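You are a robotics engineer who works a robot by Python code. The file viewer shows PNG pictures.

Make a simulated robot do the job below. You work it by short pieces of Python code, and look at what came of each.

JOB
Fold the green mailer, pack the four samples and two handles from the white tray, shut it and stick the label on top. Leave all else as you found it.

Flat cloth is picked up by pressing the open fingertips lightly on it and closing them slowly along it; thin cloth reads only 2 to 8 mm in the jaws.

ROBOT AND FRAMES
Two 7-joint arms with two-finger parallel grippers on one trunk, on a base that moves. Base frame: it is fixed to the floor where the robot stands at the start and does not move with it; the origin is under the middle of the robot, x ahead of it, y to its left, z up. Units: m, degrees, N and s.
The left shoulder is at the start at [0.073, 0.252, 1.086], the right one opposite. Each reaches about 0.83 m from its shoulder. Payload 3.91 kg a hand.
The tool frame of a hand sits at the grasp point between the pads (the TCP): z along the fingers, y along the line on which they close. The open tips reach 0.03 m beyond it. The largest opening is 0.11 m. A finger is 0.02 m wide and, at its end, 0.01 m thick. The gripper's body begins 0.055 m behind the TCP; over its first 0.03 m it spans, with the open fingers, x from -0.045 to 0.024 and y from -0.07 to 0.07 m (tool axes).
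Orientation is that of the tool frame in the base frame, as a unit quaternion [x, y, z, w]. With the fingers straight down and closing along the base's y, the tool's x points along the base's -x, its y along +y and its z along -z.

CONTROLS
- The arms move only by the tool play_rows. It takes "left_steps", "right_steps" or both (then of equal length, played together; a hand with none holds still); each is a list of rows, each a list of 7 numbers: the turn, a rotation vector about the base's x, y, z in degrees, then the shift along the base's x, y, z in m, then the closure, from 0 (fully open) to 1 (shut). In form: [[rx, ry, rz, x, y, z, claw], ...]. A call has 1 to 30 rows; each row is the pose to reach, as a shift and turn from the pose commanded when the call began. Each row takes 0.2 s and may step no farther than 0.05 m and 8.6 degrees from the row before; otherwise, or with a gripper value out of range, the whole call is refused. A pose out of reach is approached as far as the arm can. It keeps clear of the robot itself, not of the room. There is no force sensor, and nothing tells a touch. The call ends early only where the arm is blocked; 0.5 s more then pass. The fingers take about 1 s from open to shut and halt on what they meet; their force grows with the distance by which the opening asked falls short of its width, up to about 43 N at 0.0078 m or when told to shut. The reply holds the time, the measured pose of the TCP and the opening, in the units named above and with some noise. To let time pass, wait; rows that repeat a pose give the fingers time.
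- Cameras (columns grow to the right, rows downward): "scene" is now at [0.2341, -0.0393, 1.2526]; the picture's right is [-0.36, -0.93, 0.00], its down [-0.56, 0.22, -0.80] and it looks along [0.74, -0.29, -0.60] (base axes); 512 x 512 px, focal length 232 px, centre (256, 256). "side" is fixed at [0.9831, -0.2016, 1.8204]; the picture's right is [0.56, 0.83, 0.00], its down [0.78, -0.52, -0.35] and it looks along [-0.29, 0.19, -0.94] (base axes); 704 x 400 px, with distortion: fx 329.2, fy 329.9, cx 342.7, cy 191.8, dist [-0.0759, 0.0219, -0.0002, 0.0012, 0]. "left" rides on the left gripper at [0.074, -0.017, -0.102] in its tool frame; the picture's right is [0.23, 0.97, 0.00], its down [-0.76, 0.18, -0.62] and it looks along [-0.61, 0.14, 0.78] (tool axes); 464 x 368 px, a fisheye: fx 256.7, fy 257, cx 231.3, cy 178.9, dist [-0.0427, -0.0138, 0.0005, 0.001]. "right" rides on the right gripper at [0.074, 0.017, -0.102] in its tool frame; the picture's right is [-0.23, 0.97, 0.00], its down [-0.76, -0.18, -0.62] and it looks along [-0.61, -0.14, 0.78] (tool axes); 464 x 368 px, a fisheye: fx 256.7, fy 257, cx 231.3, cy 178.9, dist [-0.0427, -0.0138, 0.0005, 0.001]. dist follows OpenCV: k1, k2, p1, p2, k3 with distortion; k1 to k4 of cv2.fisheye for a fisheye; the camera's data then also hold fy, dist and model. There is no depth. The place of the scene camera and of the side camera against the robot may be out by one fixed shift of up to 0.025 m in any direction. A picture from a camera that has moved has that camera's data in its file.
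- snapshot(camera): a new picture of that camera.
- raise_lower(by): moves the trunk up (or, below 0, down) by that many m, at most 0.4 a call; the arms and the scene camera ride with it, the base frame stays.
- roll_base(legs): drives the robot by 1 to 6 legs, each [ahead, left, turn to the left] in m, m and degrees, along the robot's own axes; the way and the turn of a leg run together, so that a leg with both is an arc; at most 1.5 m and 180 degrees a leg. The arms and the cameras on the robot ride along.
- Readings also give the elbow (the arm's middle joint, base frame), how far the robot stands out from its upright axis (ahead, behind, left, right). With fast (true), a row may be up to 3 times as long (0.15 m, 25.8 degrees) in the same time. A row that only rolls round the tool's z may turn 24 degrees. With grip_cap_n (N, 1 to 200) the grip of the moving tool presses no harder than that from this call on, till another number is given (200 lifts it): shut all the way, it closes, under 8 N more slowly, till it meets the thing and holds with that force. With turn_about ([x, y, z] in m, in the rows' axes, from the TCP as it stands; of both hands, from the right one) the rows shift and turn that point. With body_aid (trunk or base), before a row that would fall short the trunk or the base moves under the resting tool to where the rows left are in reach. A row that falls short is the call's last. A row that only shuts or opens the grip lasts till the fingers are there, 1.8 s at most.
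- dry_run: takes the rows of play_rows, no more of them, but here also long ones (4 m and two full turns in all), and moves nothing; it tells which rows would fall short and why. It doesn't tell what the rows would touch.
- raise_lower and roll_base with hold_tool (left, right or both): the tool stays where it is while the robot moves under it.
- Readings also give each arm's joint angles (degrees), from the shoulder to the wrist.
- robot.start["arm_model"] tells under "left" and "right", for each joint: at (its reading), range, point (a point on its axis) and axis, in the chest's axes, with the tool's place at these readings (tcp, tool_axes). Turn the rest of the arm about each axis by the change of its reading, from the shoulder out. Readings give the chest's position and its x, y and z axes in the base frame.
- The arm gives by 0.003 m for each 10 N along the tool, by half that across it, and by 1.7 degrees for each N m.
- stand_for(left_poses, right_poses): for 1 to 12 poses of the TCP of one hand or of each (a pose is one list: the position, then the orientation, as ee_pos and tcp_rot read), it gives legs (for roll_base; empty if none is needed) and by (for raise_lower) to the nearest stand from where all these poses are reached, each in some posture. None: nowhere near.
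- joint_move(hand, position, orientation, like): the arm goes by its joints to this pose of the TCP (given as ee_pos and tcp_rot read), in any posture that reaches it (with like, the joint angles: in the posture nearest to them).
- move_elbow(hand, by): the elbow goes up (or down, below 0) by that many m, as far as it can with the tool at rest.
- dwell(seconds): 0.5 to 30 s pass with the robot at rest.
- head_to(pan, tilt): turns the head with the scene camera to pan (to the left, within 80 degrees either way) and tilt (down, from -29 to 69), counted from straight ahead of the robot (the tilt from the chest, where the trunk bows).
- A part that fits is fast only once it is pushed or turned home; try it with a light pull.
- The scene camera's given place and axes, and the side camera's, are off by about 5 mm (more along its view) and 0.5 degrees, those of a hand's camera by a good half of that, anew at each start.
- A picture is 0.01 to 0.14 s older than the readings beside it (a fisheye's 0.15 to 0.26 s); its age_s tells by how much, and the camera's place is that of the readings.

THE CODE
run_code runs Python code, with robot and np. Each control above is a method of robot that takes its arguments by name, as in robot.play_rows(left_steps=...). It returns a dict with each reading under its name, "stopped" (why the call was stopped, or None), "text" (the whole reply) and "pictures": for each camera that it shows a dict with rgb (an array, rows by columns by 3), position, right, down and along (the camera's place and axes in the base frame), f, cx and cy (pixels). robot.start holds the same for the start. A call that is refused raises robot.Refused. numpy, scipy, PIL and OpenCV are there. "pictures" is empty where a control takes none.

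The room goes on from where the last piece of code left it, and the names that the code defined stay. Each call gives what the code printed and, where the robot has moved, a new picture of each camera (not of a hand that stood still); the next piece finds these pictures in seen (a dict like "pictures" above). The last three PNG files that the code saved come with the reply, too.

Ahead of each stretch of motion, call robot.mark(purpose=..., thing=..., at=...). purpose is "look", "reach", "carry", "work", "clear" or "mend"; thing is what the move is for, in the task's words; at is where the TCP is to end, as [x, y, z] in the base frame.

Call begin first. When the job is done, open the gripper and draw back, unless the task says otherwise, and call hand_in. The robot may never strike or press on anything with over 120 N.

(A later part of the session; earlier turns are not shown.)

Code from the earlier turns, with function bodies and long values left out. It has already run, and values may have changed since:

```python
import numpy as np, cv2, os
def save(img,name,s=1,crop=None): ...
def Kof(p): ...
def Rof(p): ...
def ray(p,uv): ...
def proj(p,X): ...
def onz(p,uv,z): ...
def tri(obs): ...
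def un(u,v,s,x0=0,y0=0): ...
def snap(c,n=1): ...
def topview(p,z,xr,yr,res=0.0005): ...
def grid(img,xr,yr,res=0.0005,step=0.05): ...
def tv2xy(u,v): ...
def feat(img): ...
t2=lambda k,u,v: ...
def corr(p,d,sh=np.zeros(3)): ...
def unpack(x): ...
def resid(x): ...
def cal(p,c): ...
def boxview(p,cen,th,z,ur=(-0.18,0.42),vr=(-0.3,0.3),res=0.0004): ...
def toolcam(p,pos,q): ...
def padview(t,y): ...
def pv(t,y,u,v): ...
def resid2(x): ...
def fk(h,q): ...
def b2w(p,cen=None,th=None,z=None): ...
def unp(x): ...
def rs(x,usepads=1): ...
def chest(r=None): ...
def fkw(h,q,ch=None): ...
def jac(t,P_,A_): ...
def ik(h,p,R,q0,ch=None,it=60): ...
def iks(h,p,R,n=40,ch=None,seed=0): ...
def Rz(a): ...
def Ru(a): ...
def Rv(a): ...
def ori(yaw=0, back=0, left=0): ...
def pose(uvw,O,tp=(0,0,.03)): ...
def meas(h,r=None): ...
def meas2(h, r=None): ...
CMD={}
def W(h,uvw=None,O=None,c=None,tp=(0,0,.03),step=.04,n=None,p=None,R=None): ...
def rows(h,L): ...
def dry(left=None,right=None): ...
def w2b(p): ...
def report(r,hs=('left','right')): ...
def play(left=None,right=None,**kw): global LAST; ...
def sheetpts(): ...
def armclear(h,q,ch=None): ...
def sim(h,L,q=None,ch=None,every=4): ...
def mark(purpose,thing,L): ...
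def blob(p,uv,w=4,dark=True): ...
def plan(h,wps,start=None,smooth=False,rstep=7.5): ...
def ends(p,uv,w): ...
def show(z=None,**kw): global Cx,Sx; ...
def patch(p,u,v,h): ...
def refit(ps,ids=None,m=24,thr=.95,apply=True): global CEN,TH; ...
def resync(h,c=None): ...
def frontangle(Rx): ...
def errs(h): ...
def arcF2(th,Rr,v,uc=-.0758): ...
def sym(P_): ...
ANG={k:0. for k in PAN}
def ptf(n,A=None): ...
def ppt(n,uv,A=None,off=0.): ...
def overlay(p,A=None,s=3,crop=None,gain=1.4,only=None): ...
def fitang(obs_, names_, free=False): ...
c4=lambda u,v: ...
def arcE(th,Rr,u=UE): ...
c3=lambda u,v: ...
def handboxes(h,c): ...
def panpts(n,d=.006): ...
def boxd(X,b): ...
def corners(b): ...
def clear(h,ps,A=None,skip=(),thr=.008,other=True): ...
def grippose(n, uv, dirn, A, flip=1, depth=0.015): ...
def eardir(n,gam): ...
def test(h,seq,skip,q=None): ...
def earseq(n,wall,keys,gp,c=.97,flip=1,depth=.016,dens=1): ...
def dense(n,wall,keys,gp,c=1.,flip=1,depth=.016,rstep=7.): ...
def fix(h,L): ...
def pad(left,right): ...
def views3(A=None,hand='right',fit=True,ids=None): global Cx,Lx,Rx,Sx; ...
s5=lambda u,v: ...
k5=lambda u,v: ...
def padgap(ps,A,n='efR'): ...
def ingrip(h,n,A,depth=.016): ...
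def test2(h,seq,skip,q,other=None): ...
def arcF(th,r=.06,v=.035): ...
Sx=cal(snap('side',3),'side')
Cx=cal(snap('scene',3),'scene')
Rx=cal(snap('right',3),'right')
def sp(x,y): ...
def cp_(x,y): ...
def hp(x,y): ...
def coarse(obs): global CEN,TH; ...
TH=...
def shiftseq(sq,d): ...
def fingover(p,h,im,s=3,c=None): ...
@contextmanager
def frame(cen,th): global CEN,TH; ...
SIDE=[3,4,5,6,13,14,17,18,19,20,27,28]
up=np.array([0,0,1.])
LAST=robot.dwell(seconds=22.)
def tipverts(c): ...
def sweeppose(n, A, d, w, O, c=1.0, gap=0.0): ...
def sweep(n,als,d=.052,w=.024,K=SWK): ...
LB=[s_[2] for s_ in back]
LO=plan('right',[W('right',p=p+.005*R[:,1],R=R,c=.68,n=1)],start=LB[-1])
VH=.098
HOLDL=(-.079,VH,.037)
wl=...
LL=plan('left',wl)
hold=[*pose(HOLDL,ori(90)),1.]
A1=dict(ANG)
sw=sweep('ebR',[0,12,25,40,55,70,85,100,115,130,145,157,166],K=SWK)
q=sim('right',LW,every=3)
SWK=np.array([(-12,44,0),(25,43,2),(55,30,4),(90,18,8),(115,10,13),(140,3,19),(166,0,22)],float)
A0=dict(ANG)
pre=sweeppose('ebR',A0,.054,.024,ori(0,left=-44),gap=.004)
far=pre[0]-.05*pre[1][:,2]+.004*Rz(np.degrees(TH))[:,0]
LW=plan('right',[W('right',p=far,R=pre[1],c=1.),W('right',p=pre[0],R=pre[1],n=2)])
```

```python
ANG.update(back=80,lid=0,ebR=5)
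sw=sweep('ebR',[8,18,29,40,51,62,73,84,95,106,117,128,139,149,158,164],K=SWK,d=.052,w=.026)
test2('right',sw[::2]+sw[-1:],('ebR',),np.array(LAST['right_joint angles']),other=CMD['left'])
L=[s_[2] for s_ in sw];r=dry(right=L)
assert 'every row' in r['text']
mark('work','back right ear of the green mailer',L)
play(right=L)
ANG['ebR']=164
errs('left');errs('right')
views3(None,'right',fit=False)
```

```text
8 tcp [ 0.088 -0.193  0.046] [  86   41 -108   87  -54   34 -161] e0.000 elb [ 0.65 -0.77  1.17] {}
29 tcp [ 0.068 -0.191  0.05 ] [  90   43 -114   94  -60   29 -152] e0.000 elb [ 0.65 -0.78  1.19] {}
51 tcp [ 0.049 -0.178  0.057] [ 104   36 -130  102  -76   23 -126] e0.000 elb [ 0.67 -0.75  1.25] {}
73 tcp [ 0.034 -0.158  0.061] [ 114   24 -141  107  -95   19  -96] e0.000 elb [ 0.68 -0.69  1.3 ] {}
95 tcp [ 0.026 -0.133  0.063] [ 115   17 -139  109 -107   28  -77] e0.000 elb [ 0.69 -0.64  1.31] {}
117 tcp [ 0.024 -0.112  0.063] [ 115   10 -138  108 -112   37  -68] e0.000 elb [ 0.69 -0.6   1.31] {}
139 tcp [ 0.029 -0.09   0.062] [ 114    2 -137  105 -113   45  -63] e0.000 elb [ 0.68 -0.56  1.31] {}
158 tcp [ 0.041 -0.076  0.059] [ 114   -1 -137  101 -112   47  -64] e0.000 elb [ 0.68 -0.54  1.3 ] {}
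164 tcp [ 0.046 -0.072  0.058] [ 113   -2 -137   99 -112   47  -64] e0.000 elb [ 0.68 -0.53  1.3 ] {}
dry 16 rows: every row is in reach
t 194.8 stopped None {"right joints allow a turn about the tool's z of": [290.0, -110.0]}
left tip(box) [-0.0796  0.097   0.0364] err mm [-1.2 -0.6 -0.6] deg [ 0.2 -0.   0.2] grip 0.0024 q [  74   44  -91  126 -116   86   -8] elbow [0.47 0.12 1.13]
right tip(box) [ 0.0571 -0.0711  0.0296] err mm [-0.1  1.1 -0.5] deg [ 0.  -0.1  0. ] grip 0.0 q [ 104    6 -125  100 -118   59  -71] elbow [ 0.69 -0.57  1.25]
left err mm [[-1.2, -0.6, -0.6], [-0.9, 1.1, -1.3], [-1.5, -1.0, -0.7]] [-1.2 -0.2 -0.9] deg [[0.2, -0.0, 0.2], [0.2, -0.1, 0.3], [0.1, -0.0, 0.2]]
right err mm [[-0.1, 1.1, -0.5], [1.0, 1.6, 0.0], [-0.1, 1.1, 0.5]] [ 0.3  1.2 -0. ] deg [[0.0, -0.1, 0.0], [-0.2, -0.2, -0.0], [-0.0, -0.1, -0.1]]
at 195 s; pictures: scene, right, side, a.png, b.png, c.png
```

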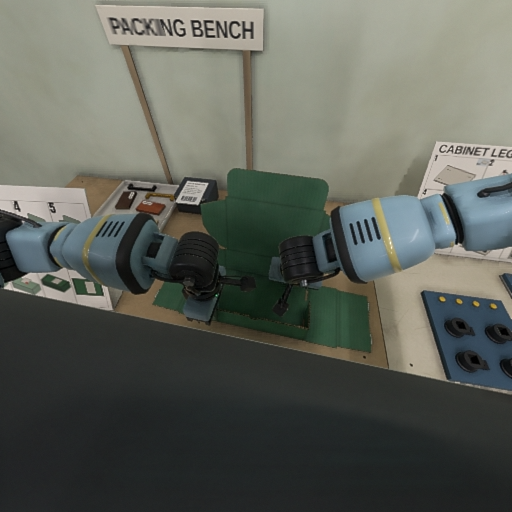

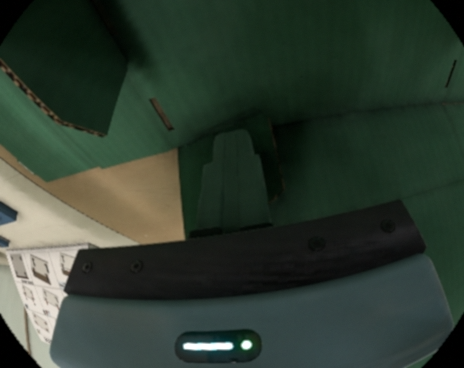

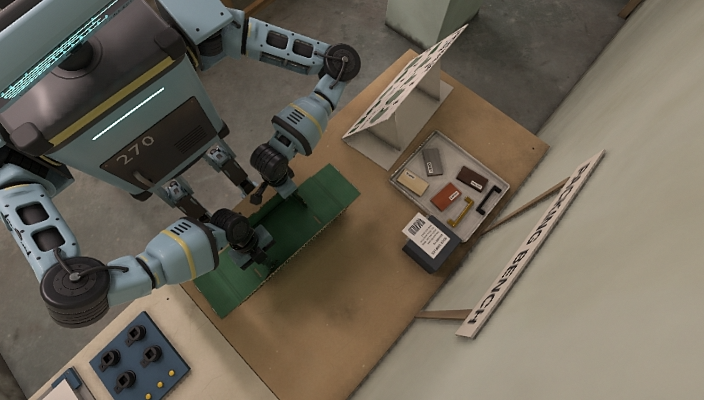

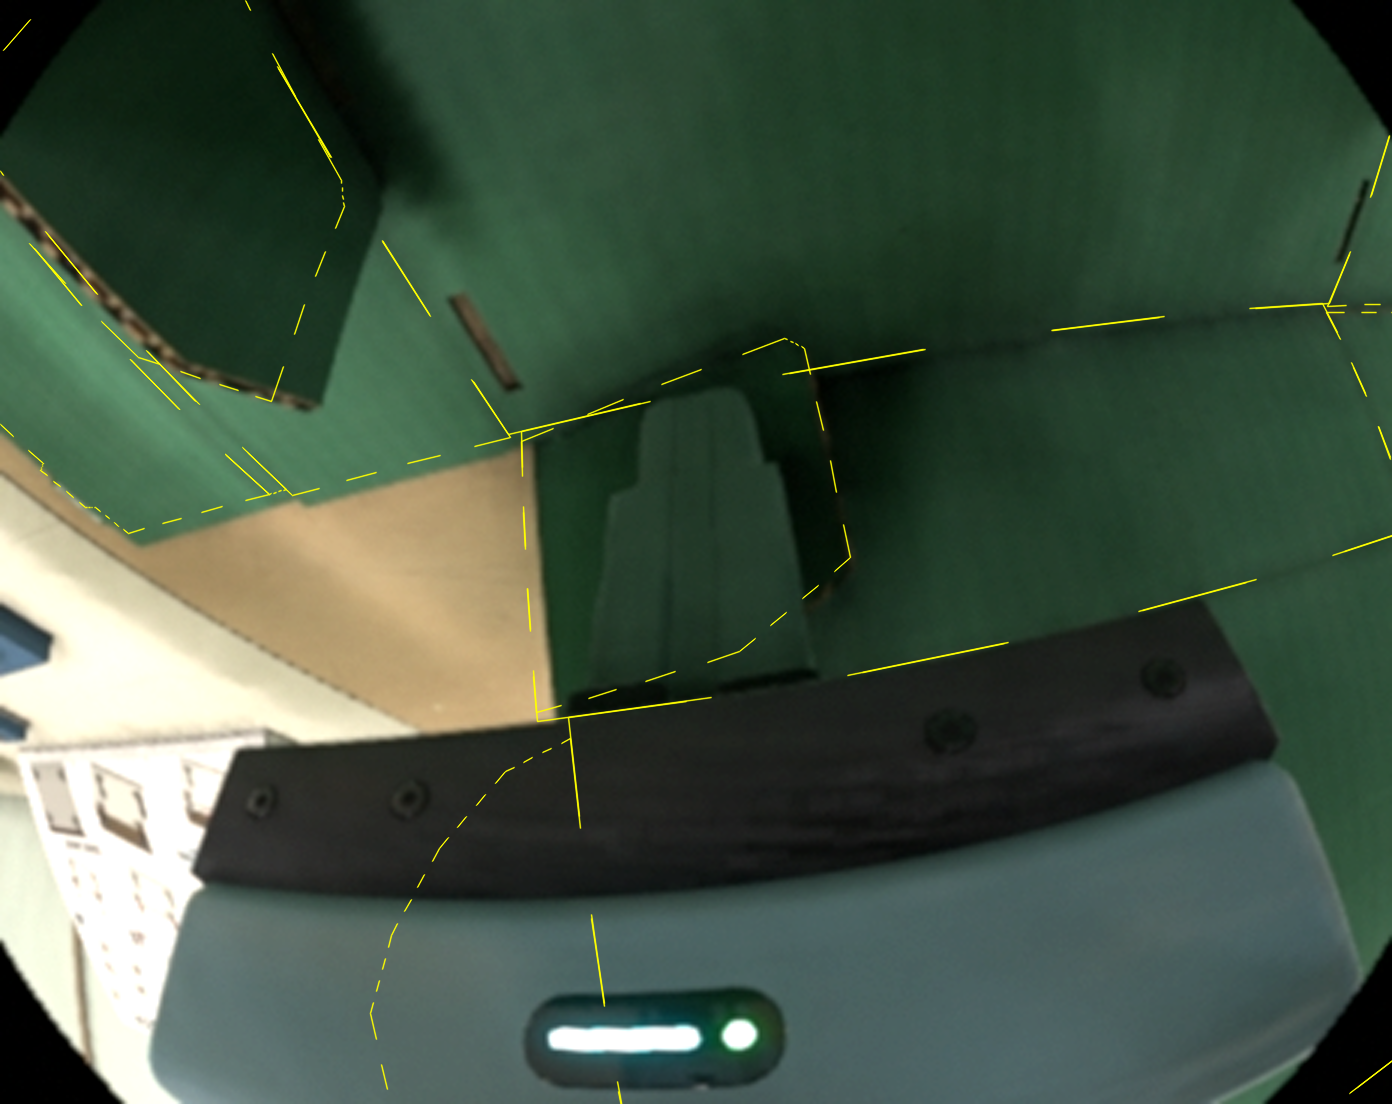

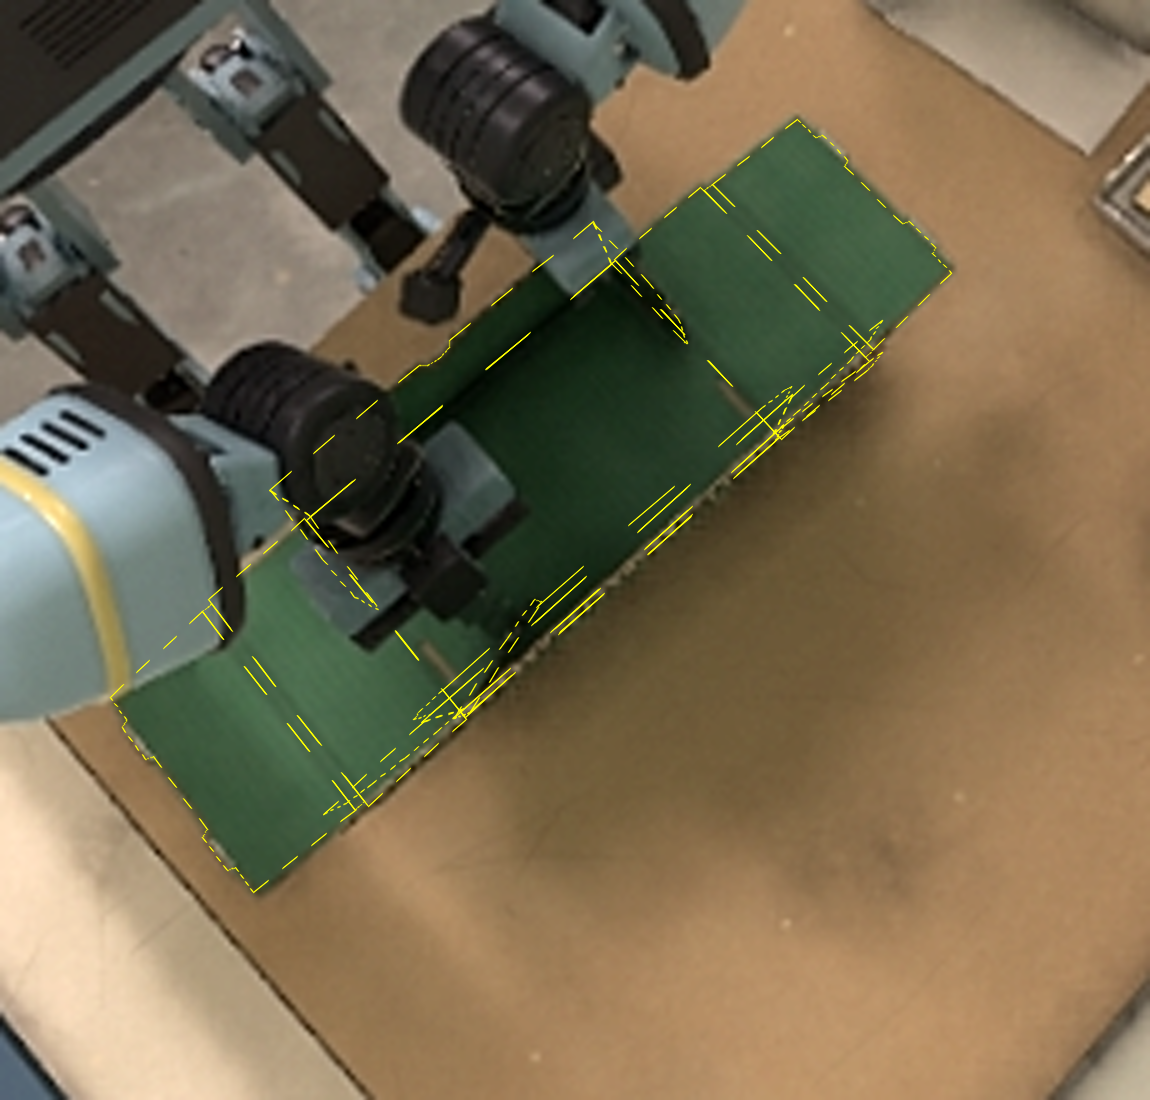

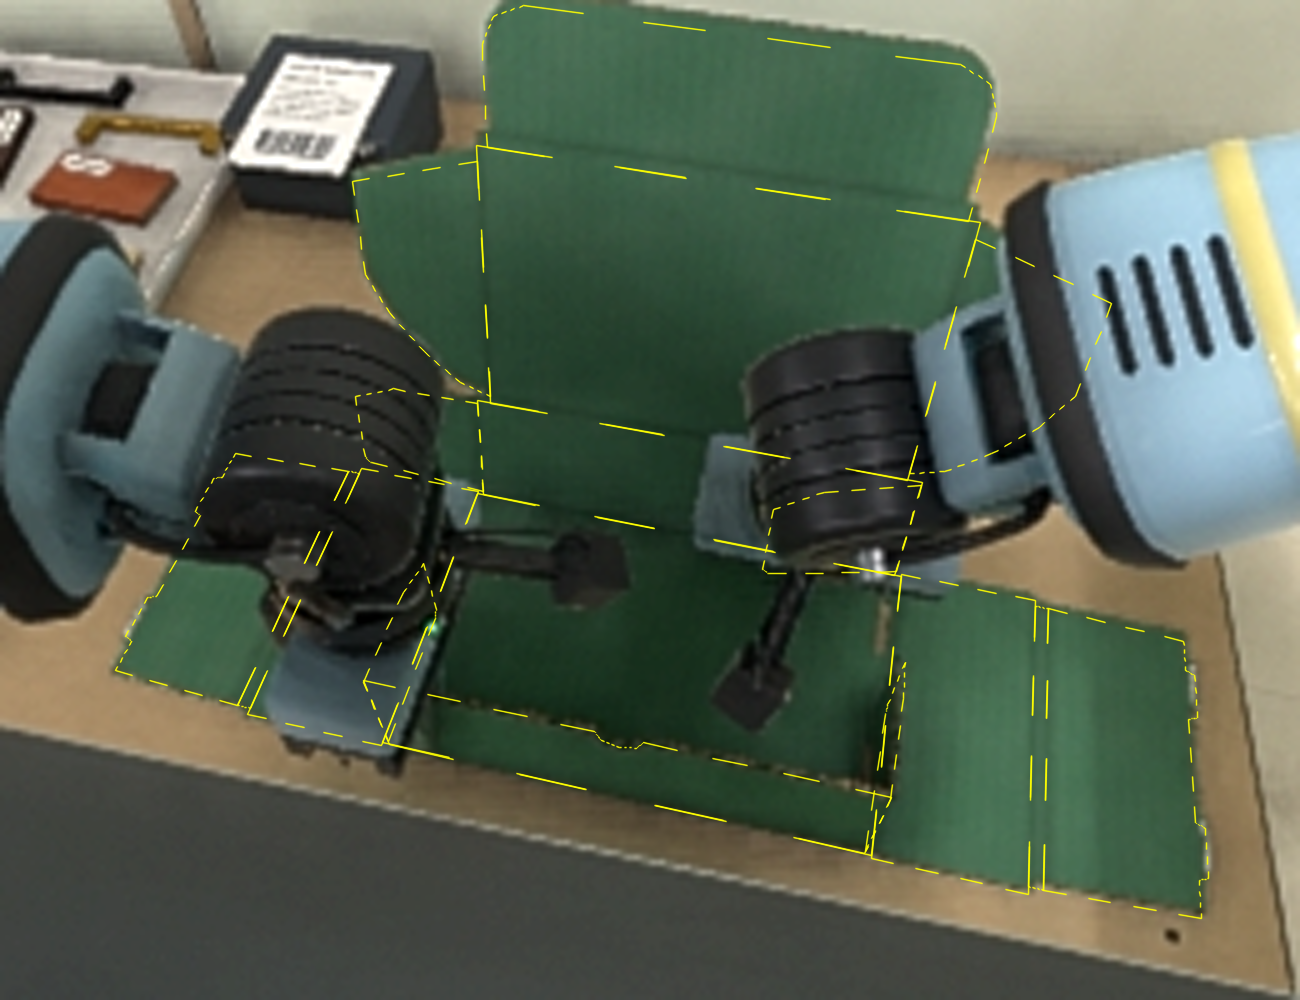

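```python
ANG.update(ebR=94,back=79.5,efR=91)
def sideA(S,f0,f,A=None):
    A=dict(ANG if A is None else A);A['out'+S]=f0;A['sp'+S]=f/2;A['in'+S]=f/2;return A
def pushpose(S,f0,f,r,lam,g,u=0.,back=0.,gap=0.,dw=0.):
    # the inner finger's tip touches the inner wall's outer face at r from the spine; lam: outward lean; g: opening
    sv=1 if S=='L' else -1;A=sideA(S,f0,f);R,t=ptf('in'+S,A);no=-R[:,2];X=ppt('in'+S,(u,sv*(.202+r)),A)[0]+(.0013+gap)*no
    O=ori(0,back=back,left=sv*lam);ang=np.linspace(0,np.pi/2,6)
    pts=np.array([[0,-sv*g/2,.03]]+[[0,-sv*(g/2+.007+.003*np.cos(a)),.027+.003*np.sin(a)] for a in ang])
    k=np.argmin((pts@O.T)@no)
    return A,[*pose(X+[0,0,dw],O,pts[k]),1-g/.11]
RK=[(30,8,.042,45,0),(40,13,.042,45,0),(50,18,.042,42,0),(60,23,.041,37,0),(70,28,.04,31,0),(80,34,.039,25,0),(88,43,.038,19,0.004),(90,56,.037,13,.02),(90,70,.037,7,.04),(90,84,.037,2,.056),(90,96,.038,0,.062)]
RK2=[(90,108,.041,0,.056),(90,120,.044,0,.046),(90,132,.047,0,.040),(90,143,.05,0,.036),(90,152,.05,0,.031)]
def rollseq(S,K,**kw): return [((k[0],k[1]),*pushpose(S,*k,**kw)) for k in K]
def rollL(ps,rho,v0):
    Rb=Rz(np.degrees(TH));Q=Rb@Ru(rho)@Rb.T;o=b2w((0,v0,.002));return [o+Q@(ps[0]-o),Q@ps[1],ps[2]]
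print(np.round(Ru(10)@[0,1,0],3))
O45=ori(0,left=-45)
sw2=sweep('ebR',[150,132,114],K=SWK,d=.052,w=.026)
wps=[W('right',p=s_[2][0]+up*z,R=s_[2][1],n=1) for s_,z in zip(sw2,(.004,.016,.034))]+[W('right',(.015,-.13,.088),ori(0,left=-15,back=8),n=2),W('right',(0,-.23,.085),ori(0,left=-30)),W('right',(0,-.30,.05),ori(0,left=-42)),W('right',(0,-.292,.012),O45,n=2)]
LR=plan('right',wps);q=sim('right',LR,every=2);print([clear('right',b,ANG,skip=('ebR',)) for b in LR])
sq=rollseq('R',RK+RK2)
q=test2('right',sq,('inR',),q,other=CMD['left'])
for l,A,ps in sq: print(l,'tip',w2b(ps[0]+ps[1]@[0,0,.03]).round(4),'outer pad',w2b(ps[0]+ps[1]@[0,-.055*(1-ps[2]),.03]).round(4))
```

```text
[0.    0.985 0.174]
  right 1 [ 107.   14. -124.  108. -115.   55.  -72.] err 0.0000 elbow [ 0.69 -0.62  1.27] sheet 0.42
  right 3 [ 110.   25. -122.  113. -107.   48.  -82.] err 0.0000 elbow [ 0.69 -0.68  1.28] sheet 0.46
  right 5 [ 111.   37. -124.  117.  -99.   41.  -97.] err 0.0000 elbow [ 0.66 -0.75  1.28] sheet 0.52
  right 7 [ 108.   54. -124.  116.  -78.   37. -129.] err 0.0000 elbow [ 0.62 -0.83  1.26] sheet 0.60
  right 9 [  99.   63. -119.  110.  -64.   36. -155.] err 0.0002 elbow [ 0.58 -0.87  1.23] sheet 0.66
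  right 11 [  87.   65. -112.  104.  -53.   37. -172.] err 0.0001 elbow [ 0.56 -0.88  1.2 ] sheet 0.68
  right 12 [  72.   65.  -96.  101.  -57.   40. -172.] err 0.0002 elbow [ 0.55 -0.88  1.16] sheet 0.68
right max err 0.0002 min sheet clearance 0.400
[{}, {}, {}, {}, {}, {}, {}, {}, {}, {}, {}, {}, {}]
(30, 8) tcp [ 0.    -0.251  0.079] [  80   61  -99  109  -67   37 -154] e0.000 elb [ 0.58 -0.86  1.18] {}
(40, 13) tcp [-0.    -0.235  0.098] [  83   60 -100  112  -69   37 -148] e0.000 elb [ 0.58 -0.86  1.18] {}
(50, 18) tcp [ 0.    -0.216  0.116] [  88   57 -102  114  -75   38 -137] e0.000 elb [ 0.6  -0.85  1.2 ] {}
(60, 23) tcp [-0.    -0.192  0.129] [  93   53 -104  116  -83   41 -124] e0.000 elb [ 0.62 -0.83  1.21] {}
(70, 28) tcp [ 0.    -0.167  0.136] [  97   46 -106  117  -89   45 -112] e0.000 elb [ 0.64 -0.8   1.23] {}
(80, 34) tcp [ 0.    -0.14   0.139] [ 100   39 -107  115  -92   50 -104] e0.000 elb [ 0.66 -0.76  1.24] {}
(88, 43) tcp [ 0.    -0.119  0.134] [ 102   32 -108  113  -93   55  -98] e0.000 elb [ 0.68 -0.72  1.24] {}
(90, 56) tcp [ 0.    -0.113  0.127] [ 103   27 -109  110  -93   59  -95] e0.000 elb [ 0.69 -0.69  1.25] {}
(90, 70) tcp [-0.    -0.116  0.12 ] [ 104   24 -111  108  -93   63  -94] e0.000 elb [ 0.69 -0.67  1.25] {}
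(90, 84) tcp [-0.    -0.117  0.113] [ 104   21 -112  106  -93   67  -93] e0.000 elb [ 0.69 -0.66  1.26] {}
(90, 96) tcp [ 0.    -0.11   0.106] [ 104   18 -113  104  -93   68  -92] e0.000 elb [ 0.69 -0.64  1.25] {}
(90, 108) tcp [-0.    -0.105  0.097] [ 103   17 -113  103  -94   67  -92] e0.000 elb [ 0.69 -0.64  1.25] {}
(90, 120) tcp [-0.    -0.101  0.087] [ 102   16 -114  102  -94   67  -92] e0.000 elb [ 0.69 -0.63  1.24] {'tip-1/efR': 4, 'tip-1/outR': 0, 'tip-1/spR': 0}
(90, 132) tcp [-0.    -0.1    0.076] [ 100   15 -115  101  -95   66  -92] e0.000 elb [ 0.69 -0.63  1.23] {'tip-1/efR': 1, 'tip-1/ebR': 5, 'tip-1/outR': -4, 'fing-1/outR': 1, 'tip-1/spR': -4, 'fing-1/spR': 0}
(90, 143) tcp [ 0.    -0.103  0.067] [ 100   15 -115  101  -96   65  -92] e0.000 elb [ 0.69 -0.63  1.23] {'tip-1/efR': 1, 'fing-1/efR': 6, 'tip-1/ebR': 5, 'fing-1/ebR': 7, 'tip-1/outR': -3, 'fing-1/outR': -3, 'tip-1/spR': 5, 'fing-1/spR': -3}
(90, 152) tcp [ 0.    -0.107  0.062] [  99   16 -116  101  -97   65  -92] e0.000 elb [ 0.69 -0.63  1.23] {'tip-1/efR': 3, 'fing-1/efR': 4, 'tip-1/ebR': 7, 'fing-1/ebR': 8, 'tip-1/outR': -2, 'fing-1/outR': -2, 'fing-1/spR': -2}
(30, 8) tip [-0.     -0.2299  0.0573] outer pad [-0.     -0.2299  0.0573]
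(40, 13) tip [-0.     -0.2141  0.0767] outer pad [-0.     -0.2141  0.0767]
(50, 18) tip [ 0.     -0.1956  0.0934] outer pad [ 0.     -0.1956  0.0934]
(60, 23) tip [-0.     -0.174   0.1048] outer pad [-0.     -0.174   0.1048]
(70, 28) tip [ 0.     -0.1512  0.1105] outer pad [ 0.     -0.1512  0.1105]
(80, 34) tip [ 0.     -0.1273  0.1118] outer pad [ 0.     -0.1273  0.1118]
(88, 43) tip [-0.     -0.1087  0.106 ] outer pad [-0.     -0.1106  0.1054]
(90, 56) tip [ 0.     -0.1067  0.0978] outer pad [ 0.     -0.1164  0.0955]
(90, 70) tip [-0.     -0.1119  0.0901] outer pad [-0.     -0.1317  0.0876]
(90, 84) tip [-0.     -0.1161  0.0831] outer pad [-0.     -0.1441  0.0822]
(90, 96) tip [ 0.     -0.1104  0.076 ] outer pad [ 0.     -0.1414  0.076 ]
(90, 108) tip [-0.     -0.1054  0.0667] outer pad [-0.     -0.1334  0.0667]
(90, 120) tip [-0.     -0.1007  0.0566] outer pad [ 0.     -0.1237  0.0566]
(90, 132) tip [-0.     -0.1003  0.0464] outer pad [-0.     -0.1203  0.0464]
(90, 143) tip [ 0.     -0.1027  0.0371] outer pad [ 0.     -0.1207  0.0371]
(90, 152) tip [ 0.     -0.1066  0.0322] outer pad [ 0.     -0.1221  0.0322]
at 195 s; pictures: none, as the robot has not moved
```

```python
O42=ori(0,left=-42)
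wps=[W('right',p=s_[2][0]+up*z,R=s_[2][1],n=1) for s_,z in zip(sw2,(.004,.016,.034))]+[W('right',(.015,-.13,.088),ori(0,left=-15,back=8),n=2),W('right',(0,-.23,.088),ori(0,left=-30)),W('right',(0,-.30,.06),ori(0,left=-40)),W('right',(0,-.295,.016),O42,n=2)]
LR=plan('right',wps)
hold=[CMD['left'][0].copy(),CMD['left'][1].copy(),1.]
LL=[hold]*7+[rollL(hold,-r,.19) for r in (1,2.5,4,5)]
r=dry(left=LL,right=LR);assert 'every row' in r['text']
LAST=robot.dwell(seconds=3.5)
mark('reach','right side flap of the green mailer',LR)
play(left=LL,right=LR)
errs('left');errs('right')
views3(None,'right',fit=False)
```

```text
dry 13 rows: every row is in reach
t 201.4 stopped None {"left joints allow a turn about the tool's z of": [170.0, -200.0], "right joints allow a turn about the tool's z of": [360.0, 0.0]}
left tip(box) [-0.0781  0.1004  0.0437] err mm [ 0.2 -0.7 -1.2] deg [ 0.4 -0.1 -0. ] grip 0.0024 q [  74   48  -89  127 -115   81  -12] elbow [0.45 0.14 1.14]
right tip(box) [ 0.0039 -0.2933  0.0194] err mm [3.9 1.7 3.4] deg [-0.   0.1  0.1] grip 0.0 q [  86   63 -111  102  -55   37 -170] elbow [ 0.57 -0.88  1.19]
left err mm [[0.2, -0.7, -1.2], [-0.7, -0.7, 0.2], [-0.7, -0.9, -0.5]] [-0.4 -0.7 -0.5] deg [[0.4, -0.1, -0.0], [0.4, 0.0, -0.0], [0.4, -0.0, -0.1]]
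right err mm [[3.9, 1.7, 3.4], [5.6, 0.7, 3.1], [4.3, 0.3, 4.8]] [4.6 0.9 3.8] deg [[-0.0, 0.1, 0.1], [-0.1, 0.1, 0.1], [0.1, 0.1, 0.2]]
at 201 s; pictures: scene, right, left, side, a.png, b.png, c.png
```

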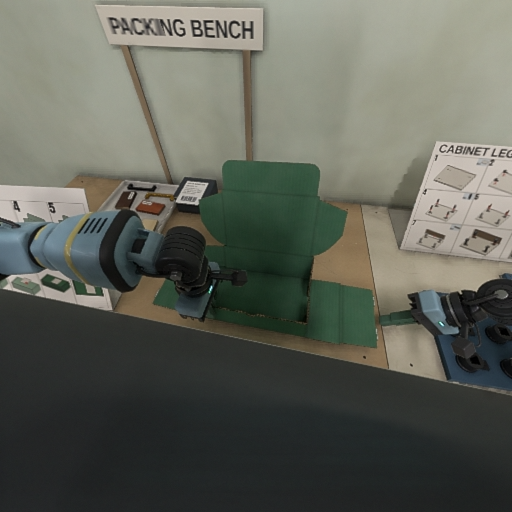

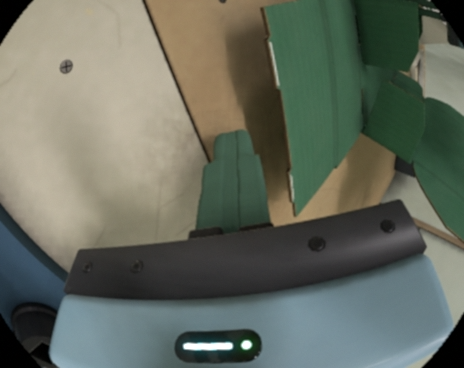

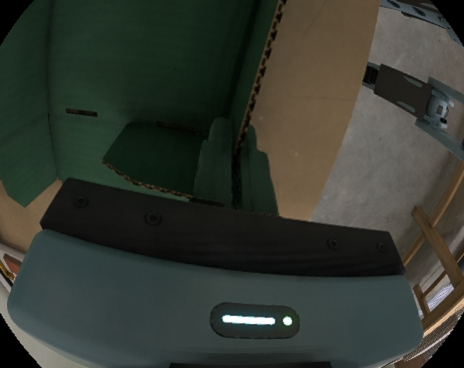

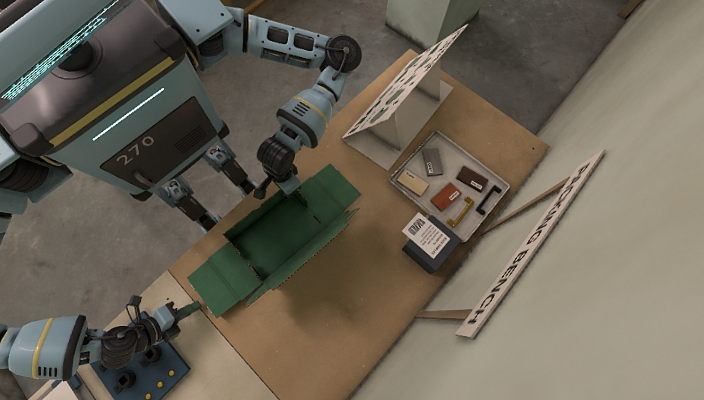

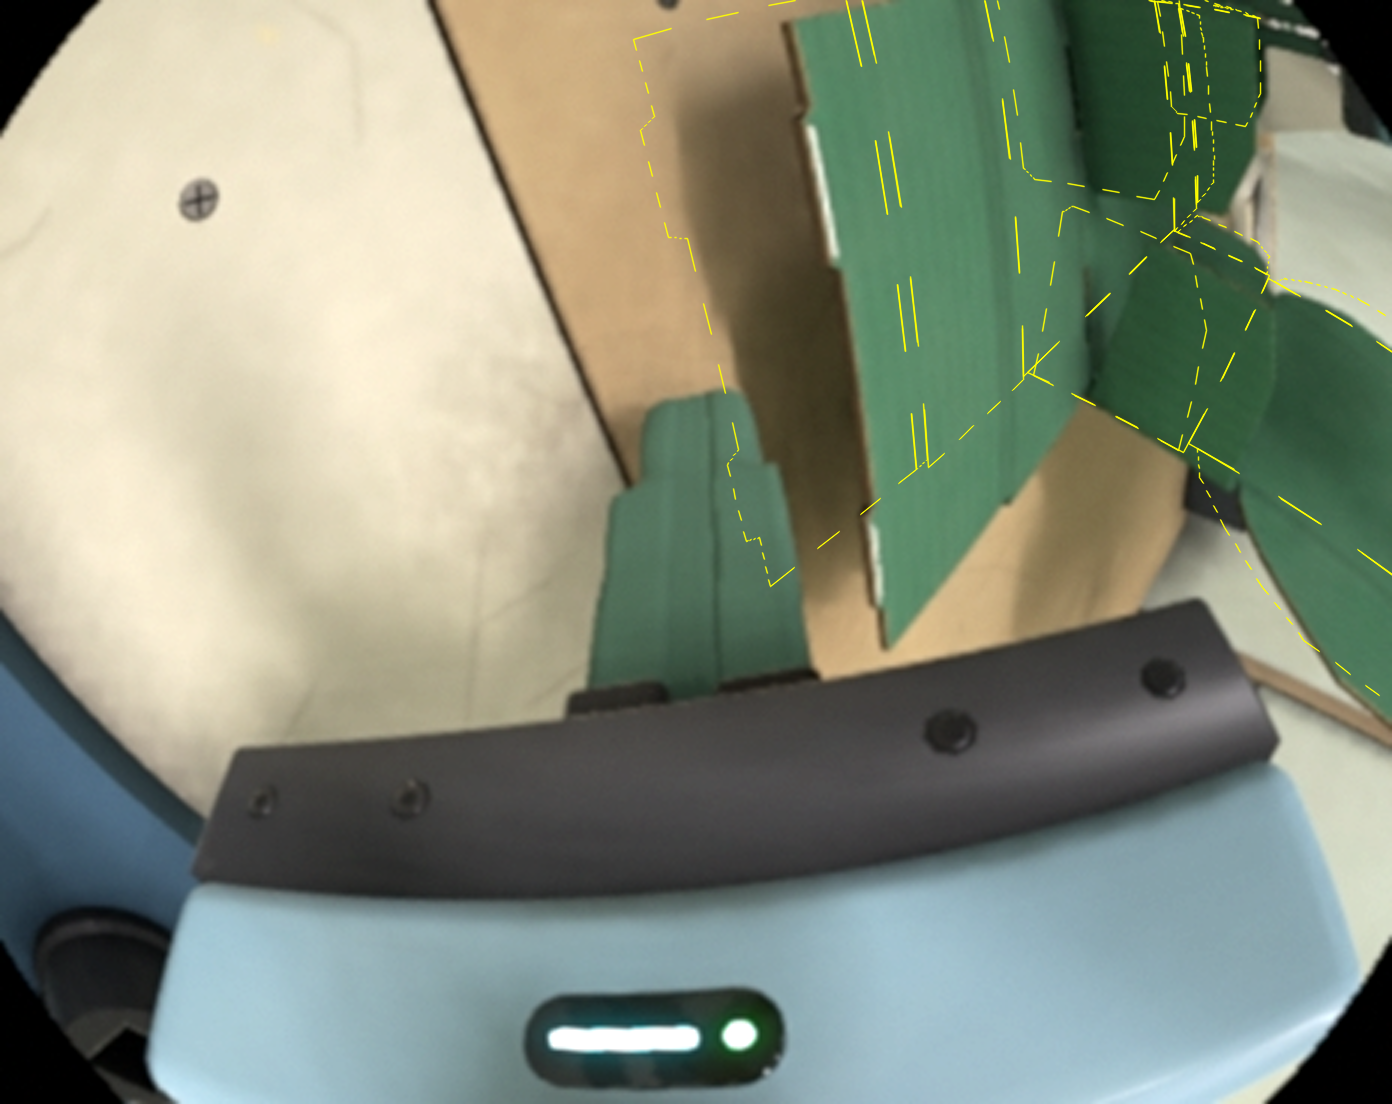

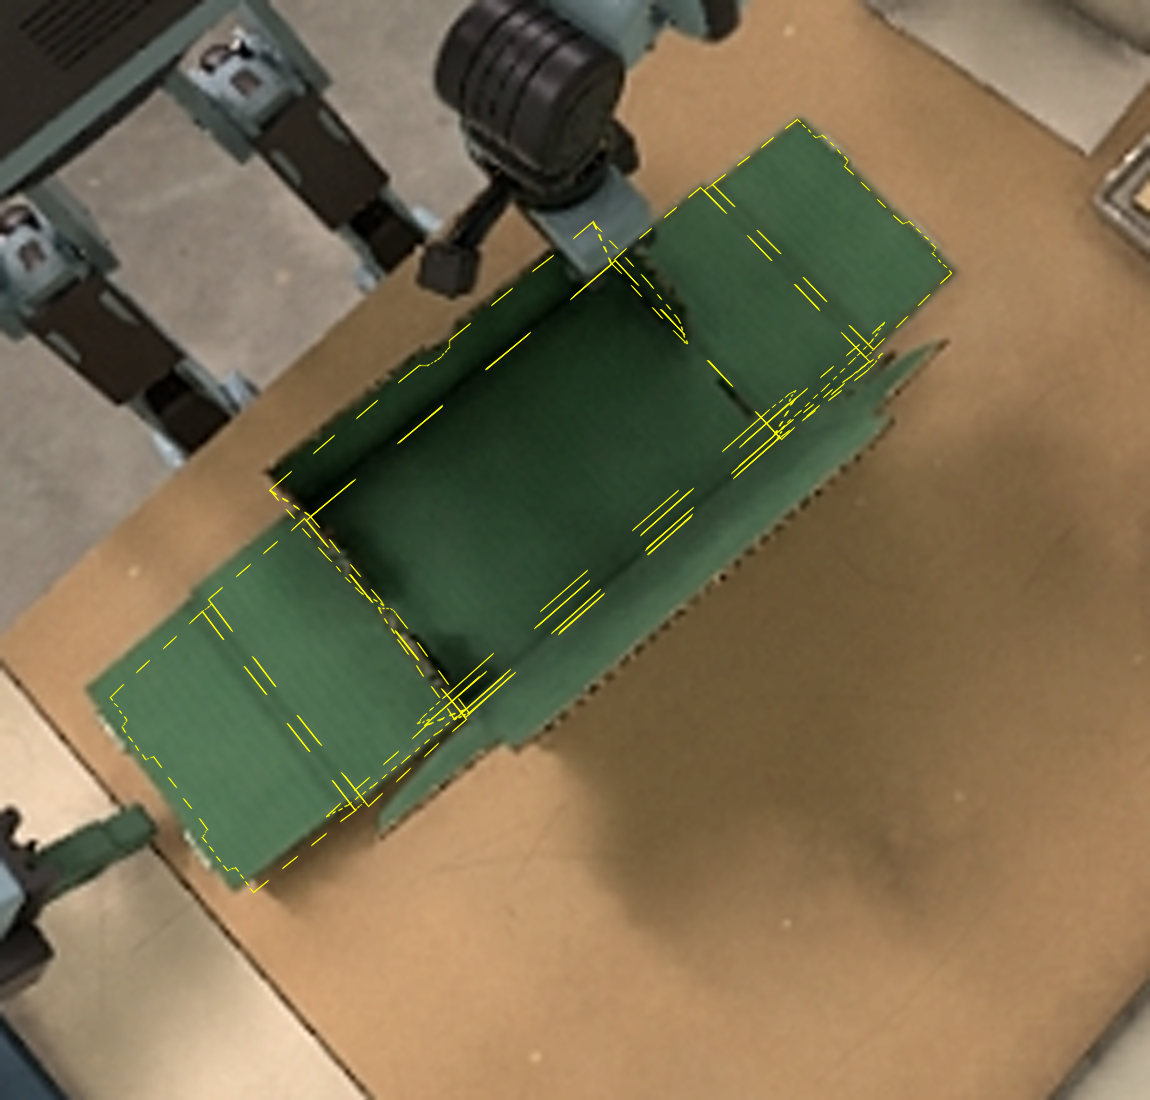

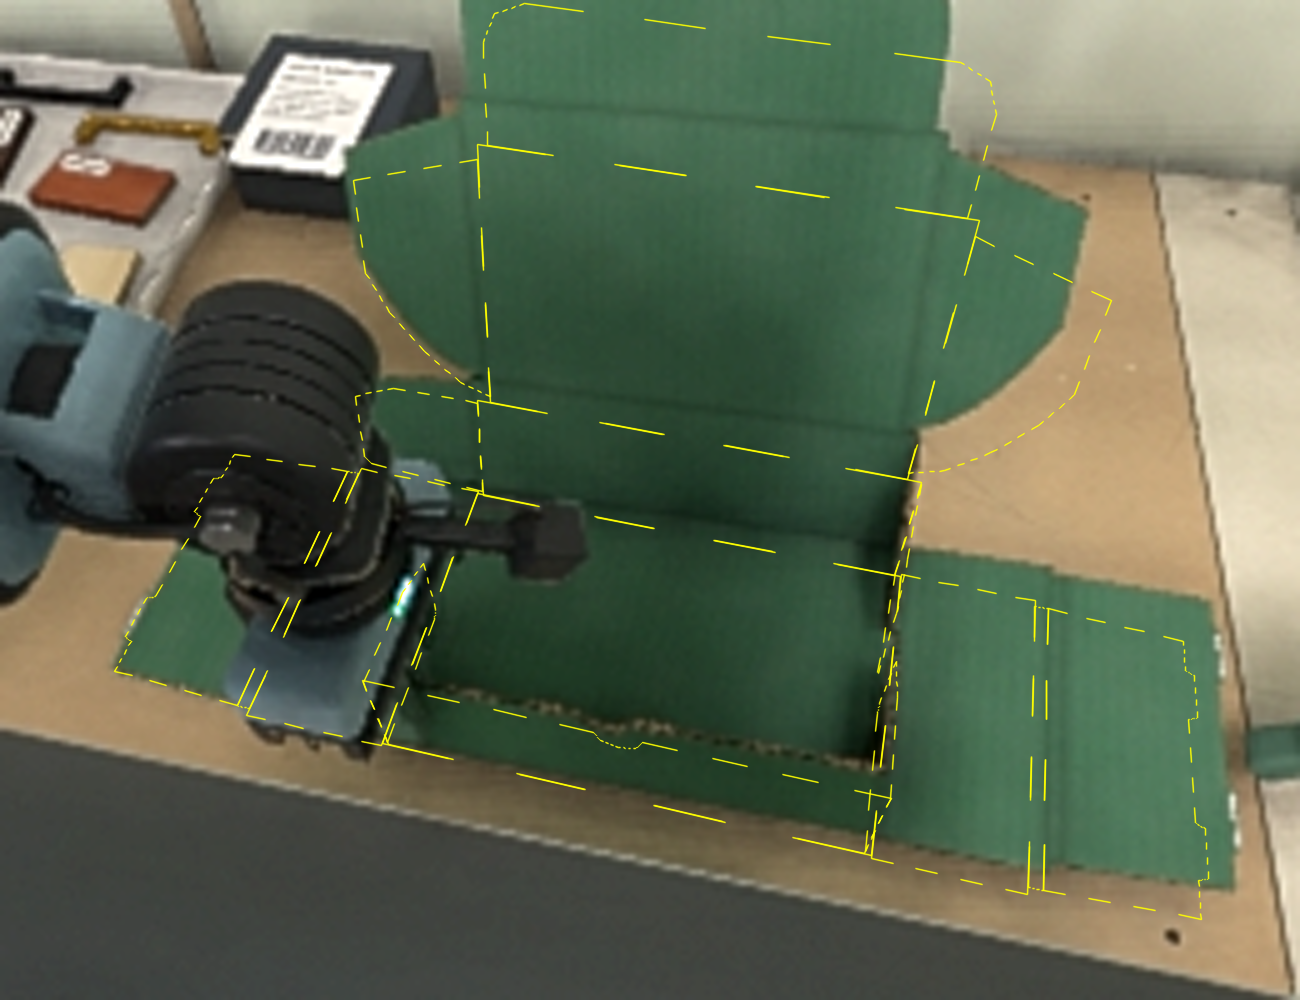

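```python
def edgepose(S,f0,f,lam,k=.026):
    sv=1 if S=='L' else -1;A=sideA(S,f0,f);X=ppt('in'+S,(0,sv*.2725),A,off=-.0013)[0]
    return A,[*pose(X,ori(0,left=sv*lam),(0,-sv*.01,.03-k)),1.]
def pitchL(ps,a):
    Rb=Rz(np.degrees(TH));Q=Rb@Rv(a)@Rb.T;o=b2w((-.078,0,.0015));return [o+Q@(ps[0]-o),Q@ps[1],ps[2]]
print(np.round(Rv(-10)@[0,0,1],3))
hold2=pitchL(hold,-1.5)
L1=plan('right',[W('right',(-.002,-.278,.009),O42,n=1),W('right',(-.002,-.263,.008),O42,n=1)])
E=[edgepose('R',*k)[1] for k in ((15,0,42),(20,3,42),(27,7,42),(35,11,42))]
RK=[(45,15,.045,40,0),(54,20,.043,37,0),(63,24,.042,33,0),(72,29,.04,28,0),(81,35,.039,23,0),(88,43,.038,18,0.004)]
sq=rollseq('R',RK)
LR=L1+[L1[-1]]+E+[s_[2] for s_ in sq]
for b in LR: print(w2b(b[0]+b[1]@[0,0,.03]).round(4))
cur=CMD['left'];LL=[cur]*3+[rollL(hold,-3.3,.19),rollL(hold,-1.3,.19),hold2]
sim('right',LR,every=0);r=dry(left=LL,right=LR);assert 'every row' in r['text']
mark('work','right side wall of the green mailer',LR)
play(left=LL,right=LR)
ANG=sideA('R',88,43);ANG['front']=88.5
errs('left');errs('right')
views3(None,'right',fit=False)
```

```text
[-0.174  0.     0.985]
[-0.002 -0.278  0.009]
[-0.002 -0.263  0.008]
[-0.002 -0.263  0.008]
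[ 0.     -0.2578  0.0131]
[ 0.     -0.2526  0.0292]
[ 0.     -0.2423  0.0503]
[ 0.     -0.2272  0.0714]
[-0.     -0.2079  0.0887]
[-0.     -0.1879  0.0998]
[-0.     -0.168   0.1086]
[-0.     -0.1467  0.1114]
[ 0.     -0.1247  0.1117]
[ 0.     -0.1088  0.1062]
right max err 0.0002 min sheet clearance 0.462
dry 13 rows: every row is in reach
t 204.5 stopped None {"left joints allow a turn about the tool's z of": [180.0, -200.0], "right joints allow a turn about the tool's z of": [290.0, -70.0]}
left tip(box) [-0.0787  0.0988  0.0368] err mm [ 0.7  1.3 -0.2] deg [0.1 0.2 0.5] grip 0.0024 q [  74   45  -90  127 -118   86   -8] elbow [0.46 0.12 1.13]
right tip(box) [-0.0014 -0.11    0.1074] err mm [-1.4 -1.   1.3] deg [-0.5 -0.  -0.1] grip 0.0036 q [ 115   26 -123  113  -86   44  -97] elbow [ 0.68 -0.69  1.31]
left err mm [[0.7, 1.3, -0.2], [-0.5, 0.1, -1.8], [-1.3, -0.9, -1.0]] [-0.4  0.2 -1. ] deg [[0.1, 0.2, 0.5], [0.2, 0.3, 0.6], [0.0, 0.2, 0.6]]
right err mm [[-1.4, -1.0, 1.3], [-0.6, -1.5, 0.5], [-1.9, -3.5, 0.9]] [-1.3 -2.   0.9] deg [[-0.5, -0.0, -0.1], [-0.7, -0.0, -0.2], [-0.5, 0.1, -0.2]]
at 205 s; pictures: scene, right, left, side, a.png, b.png, c.png
```

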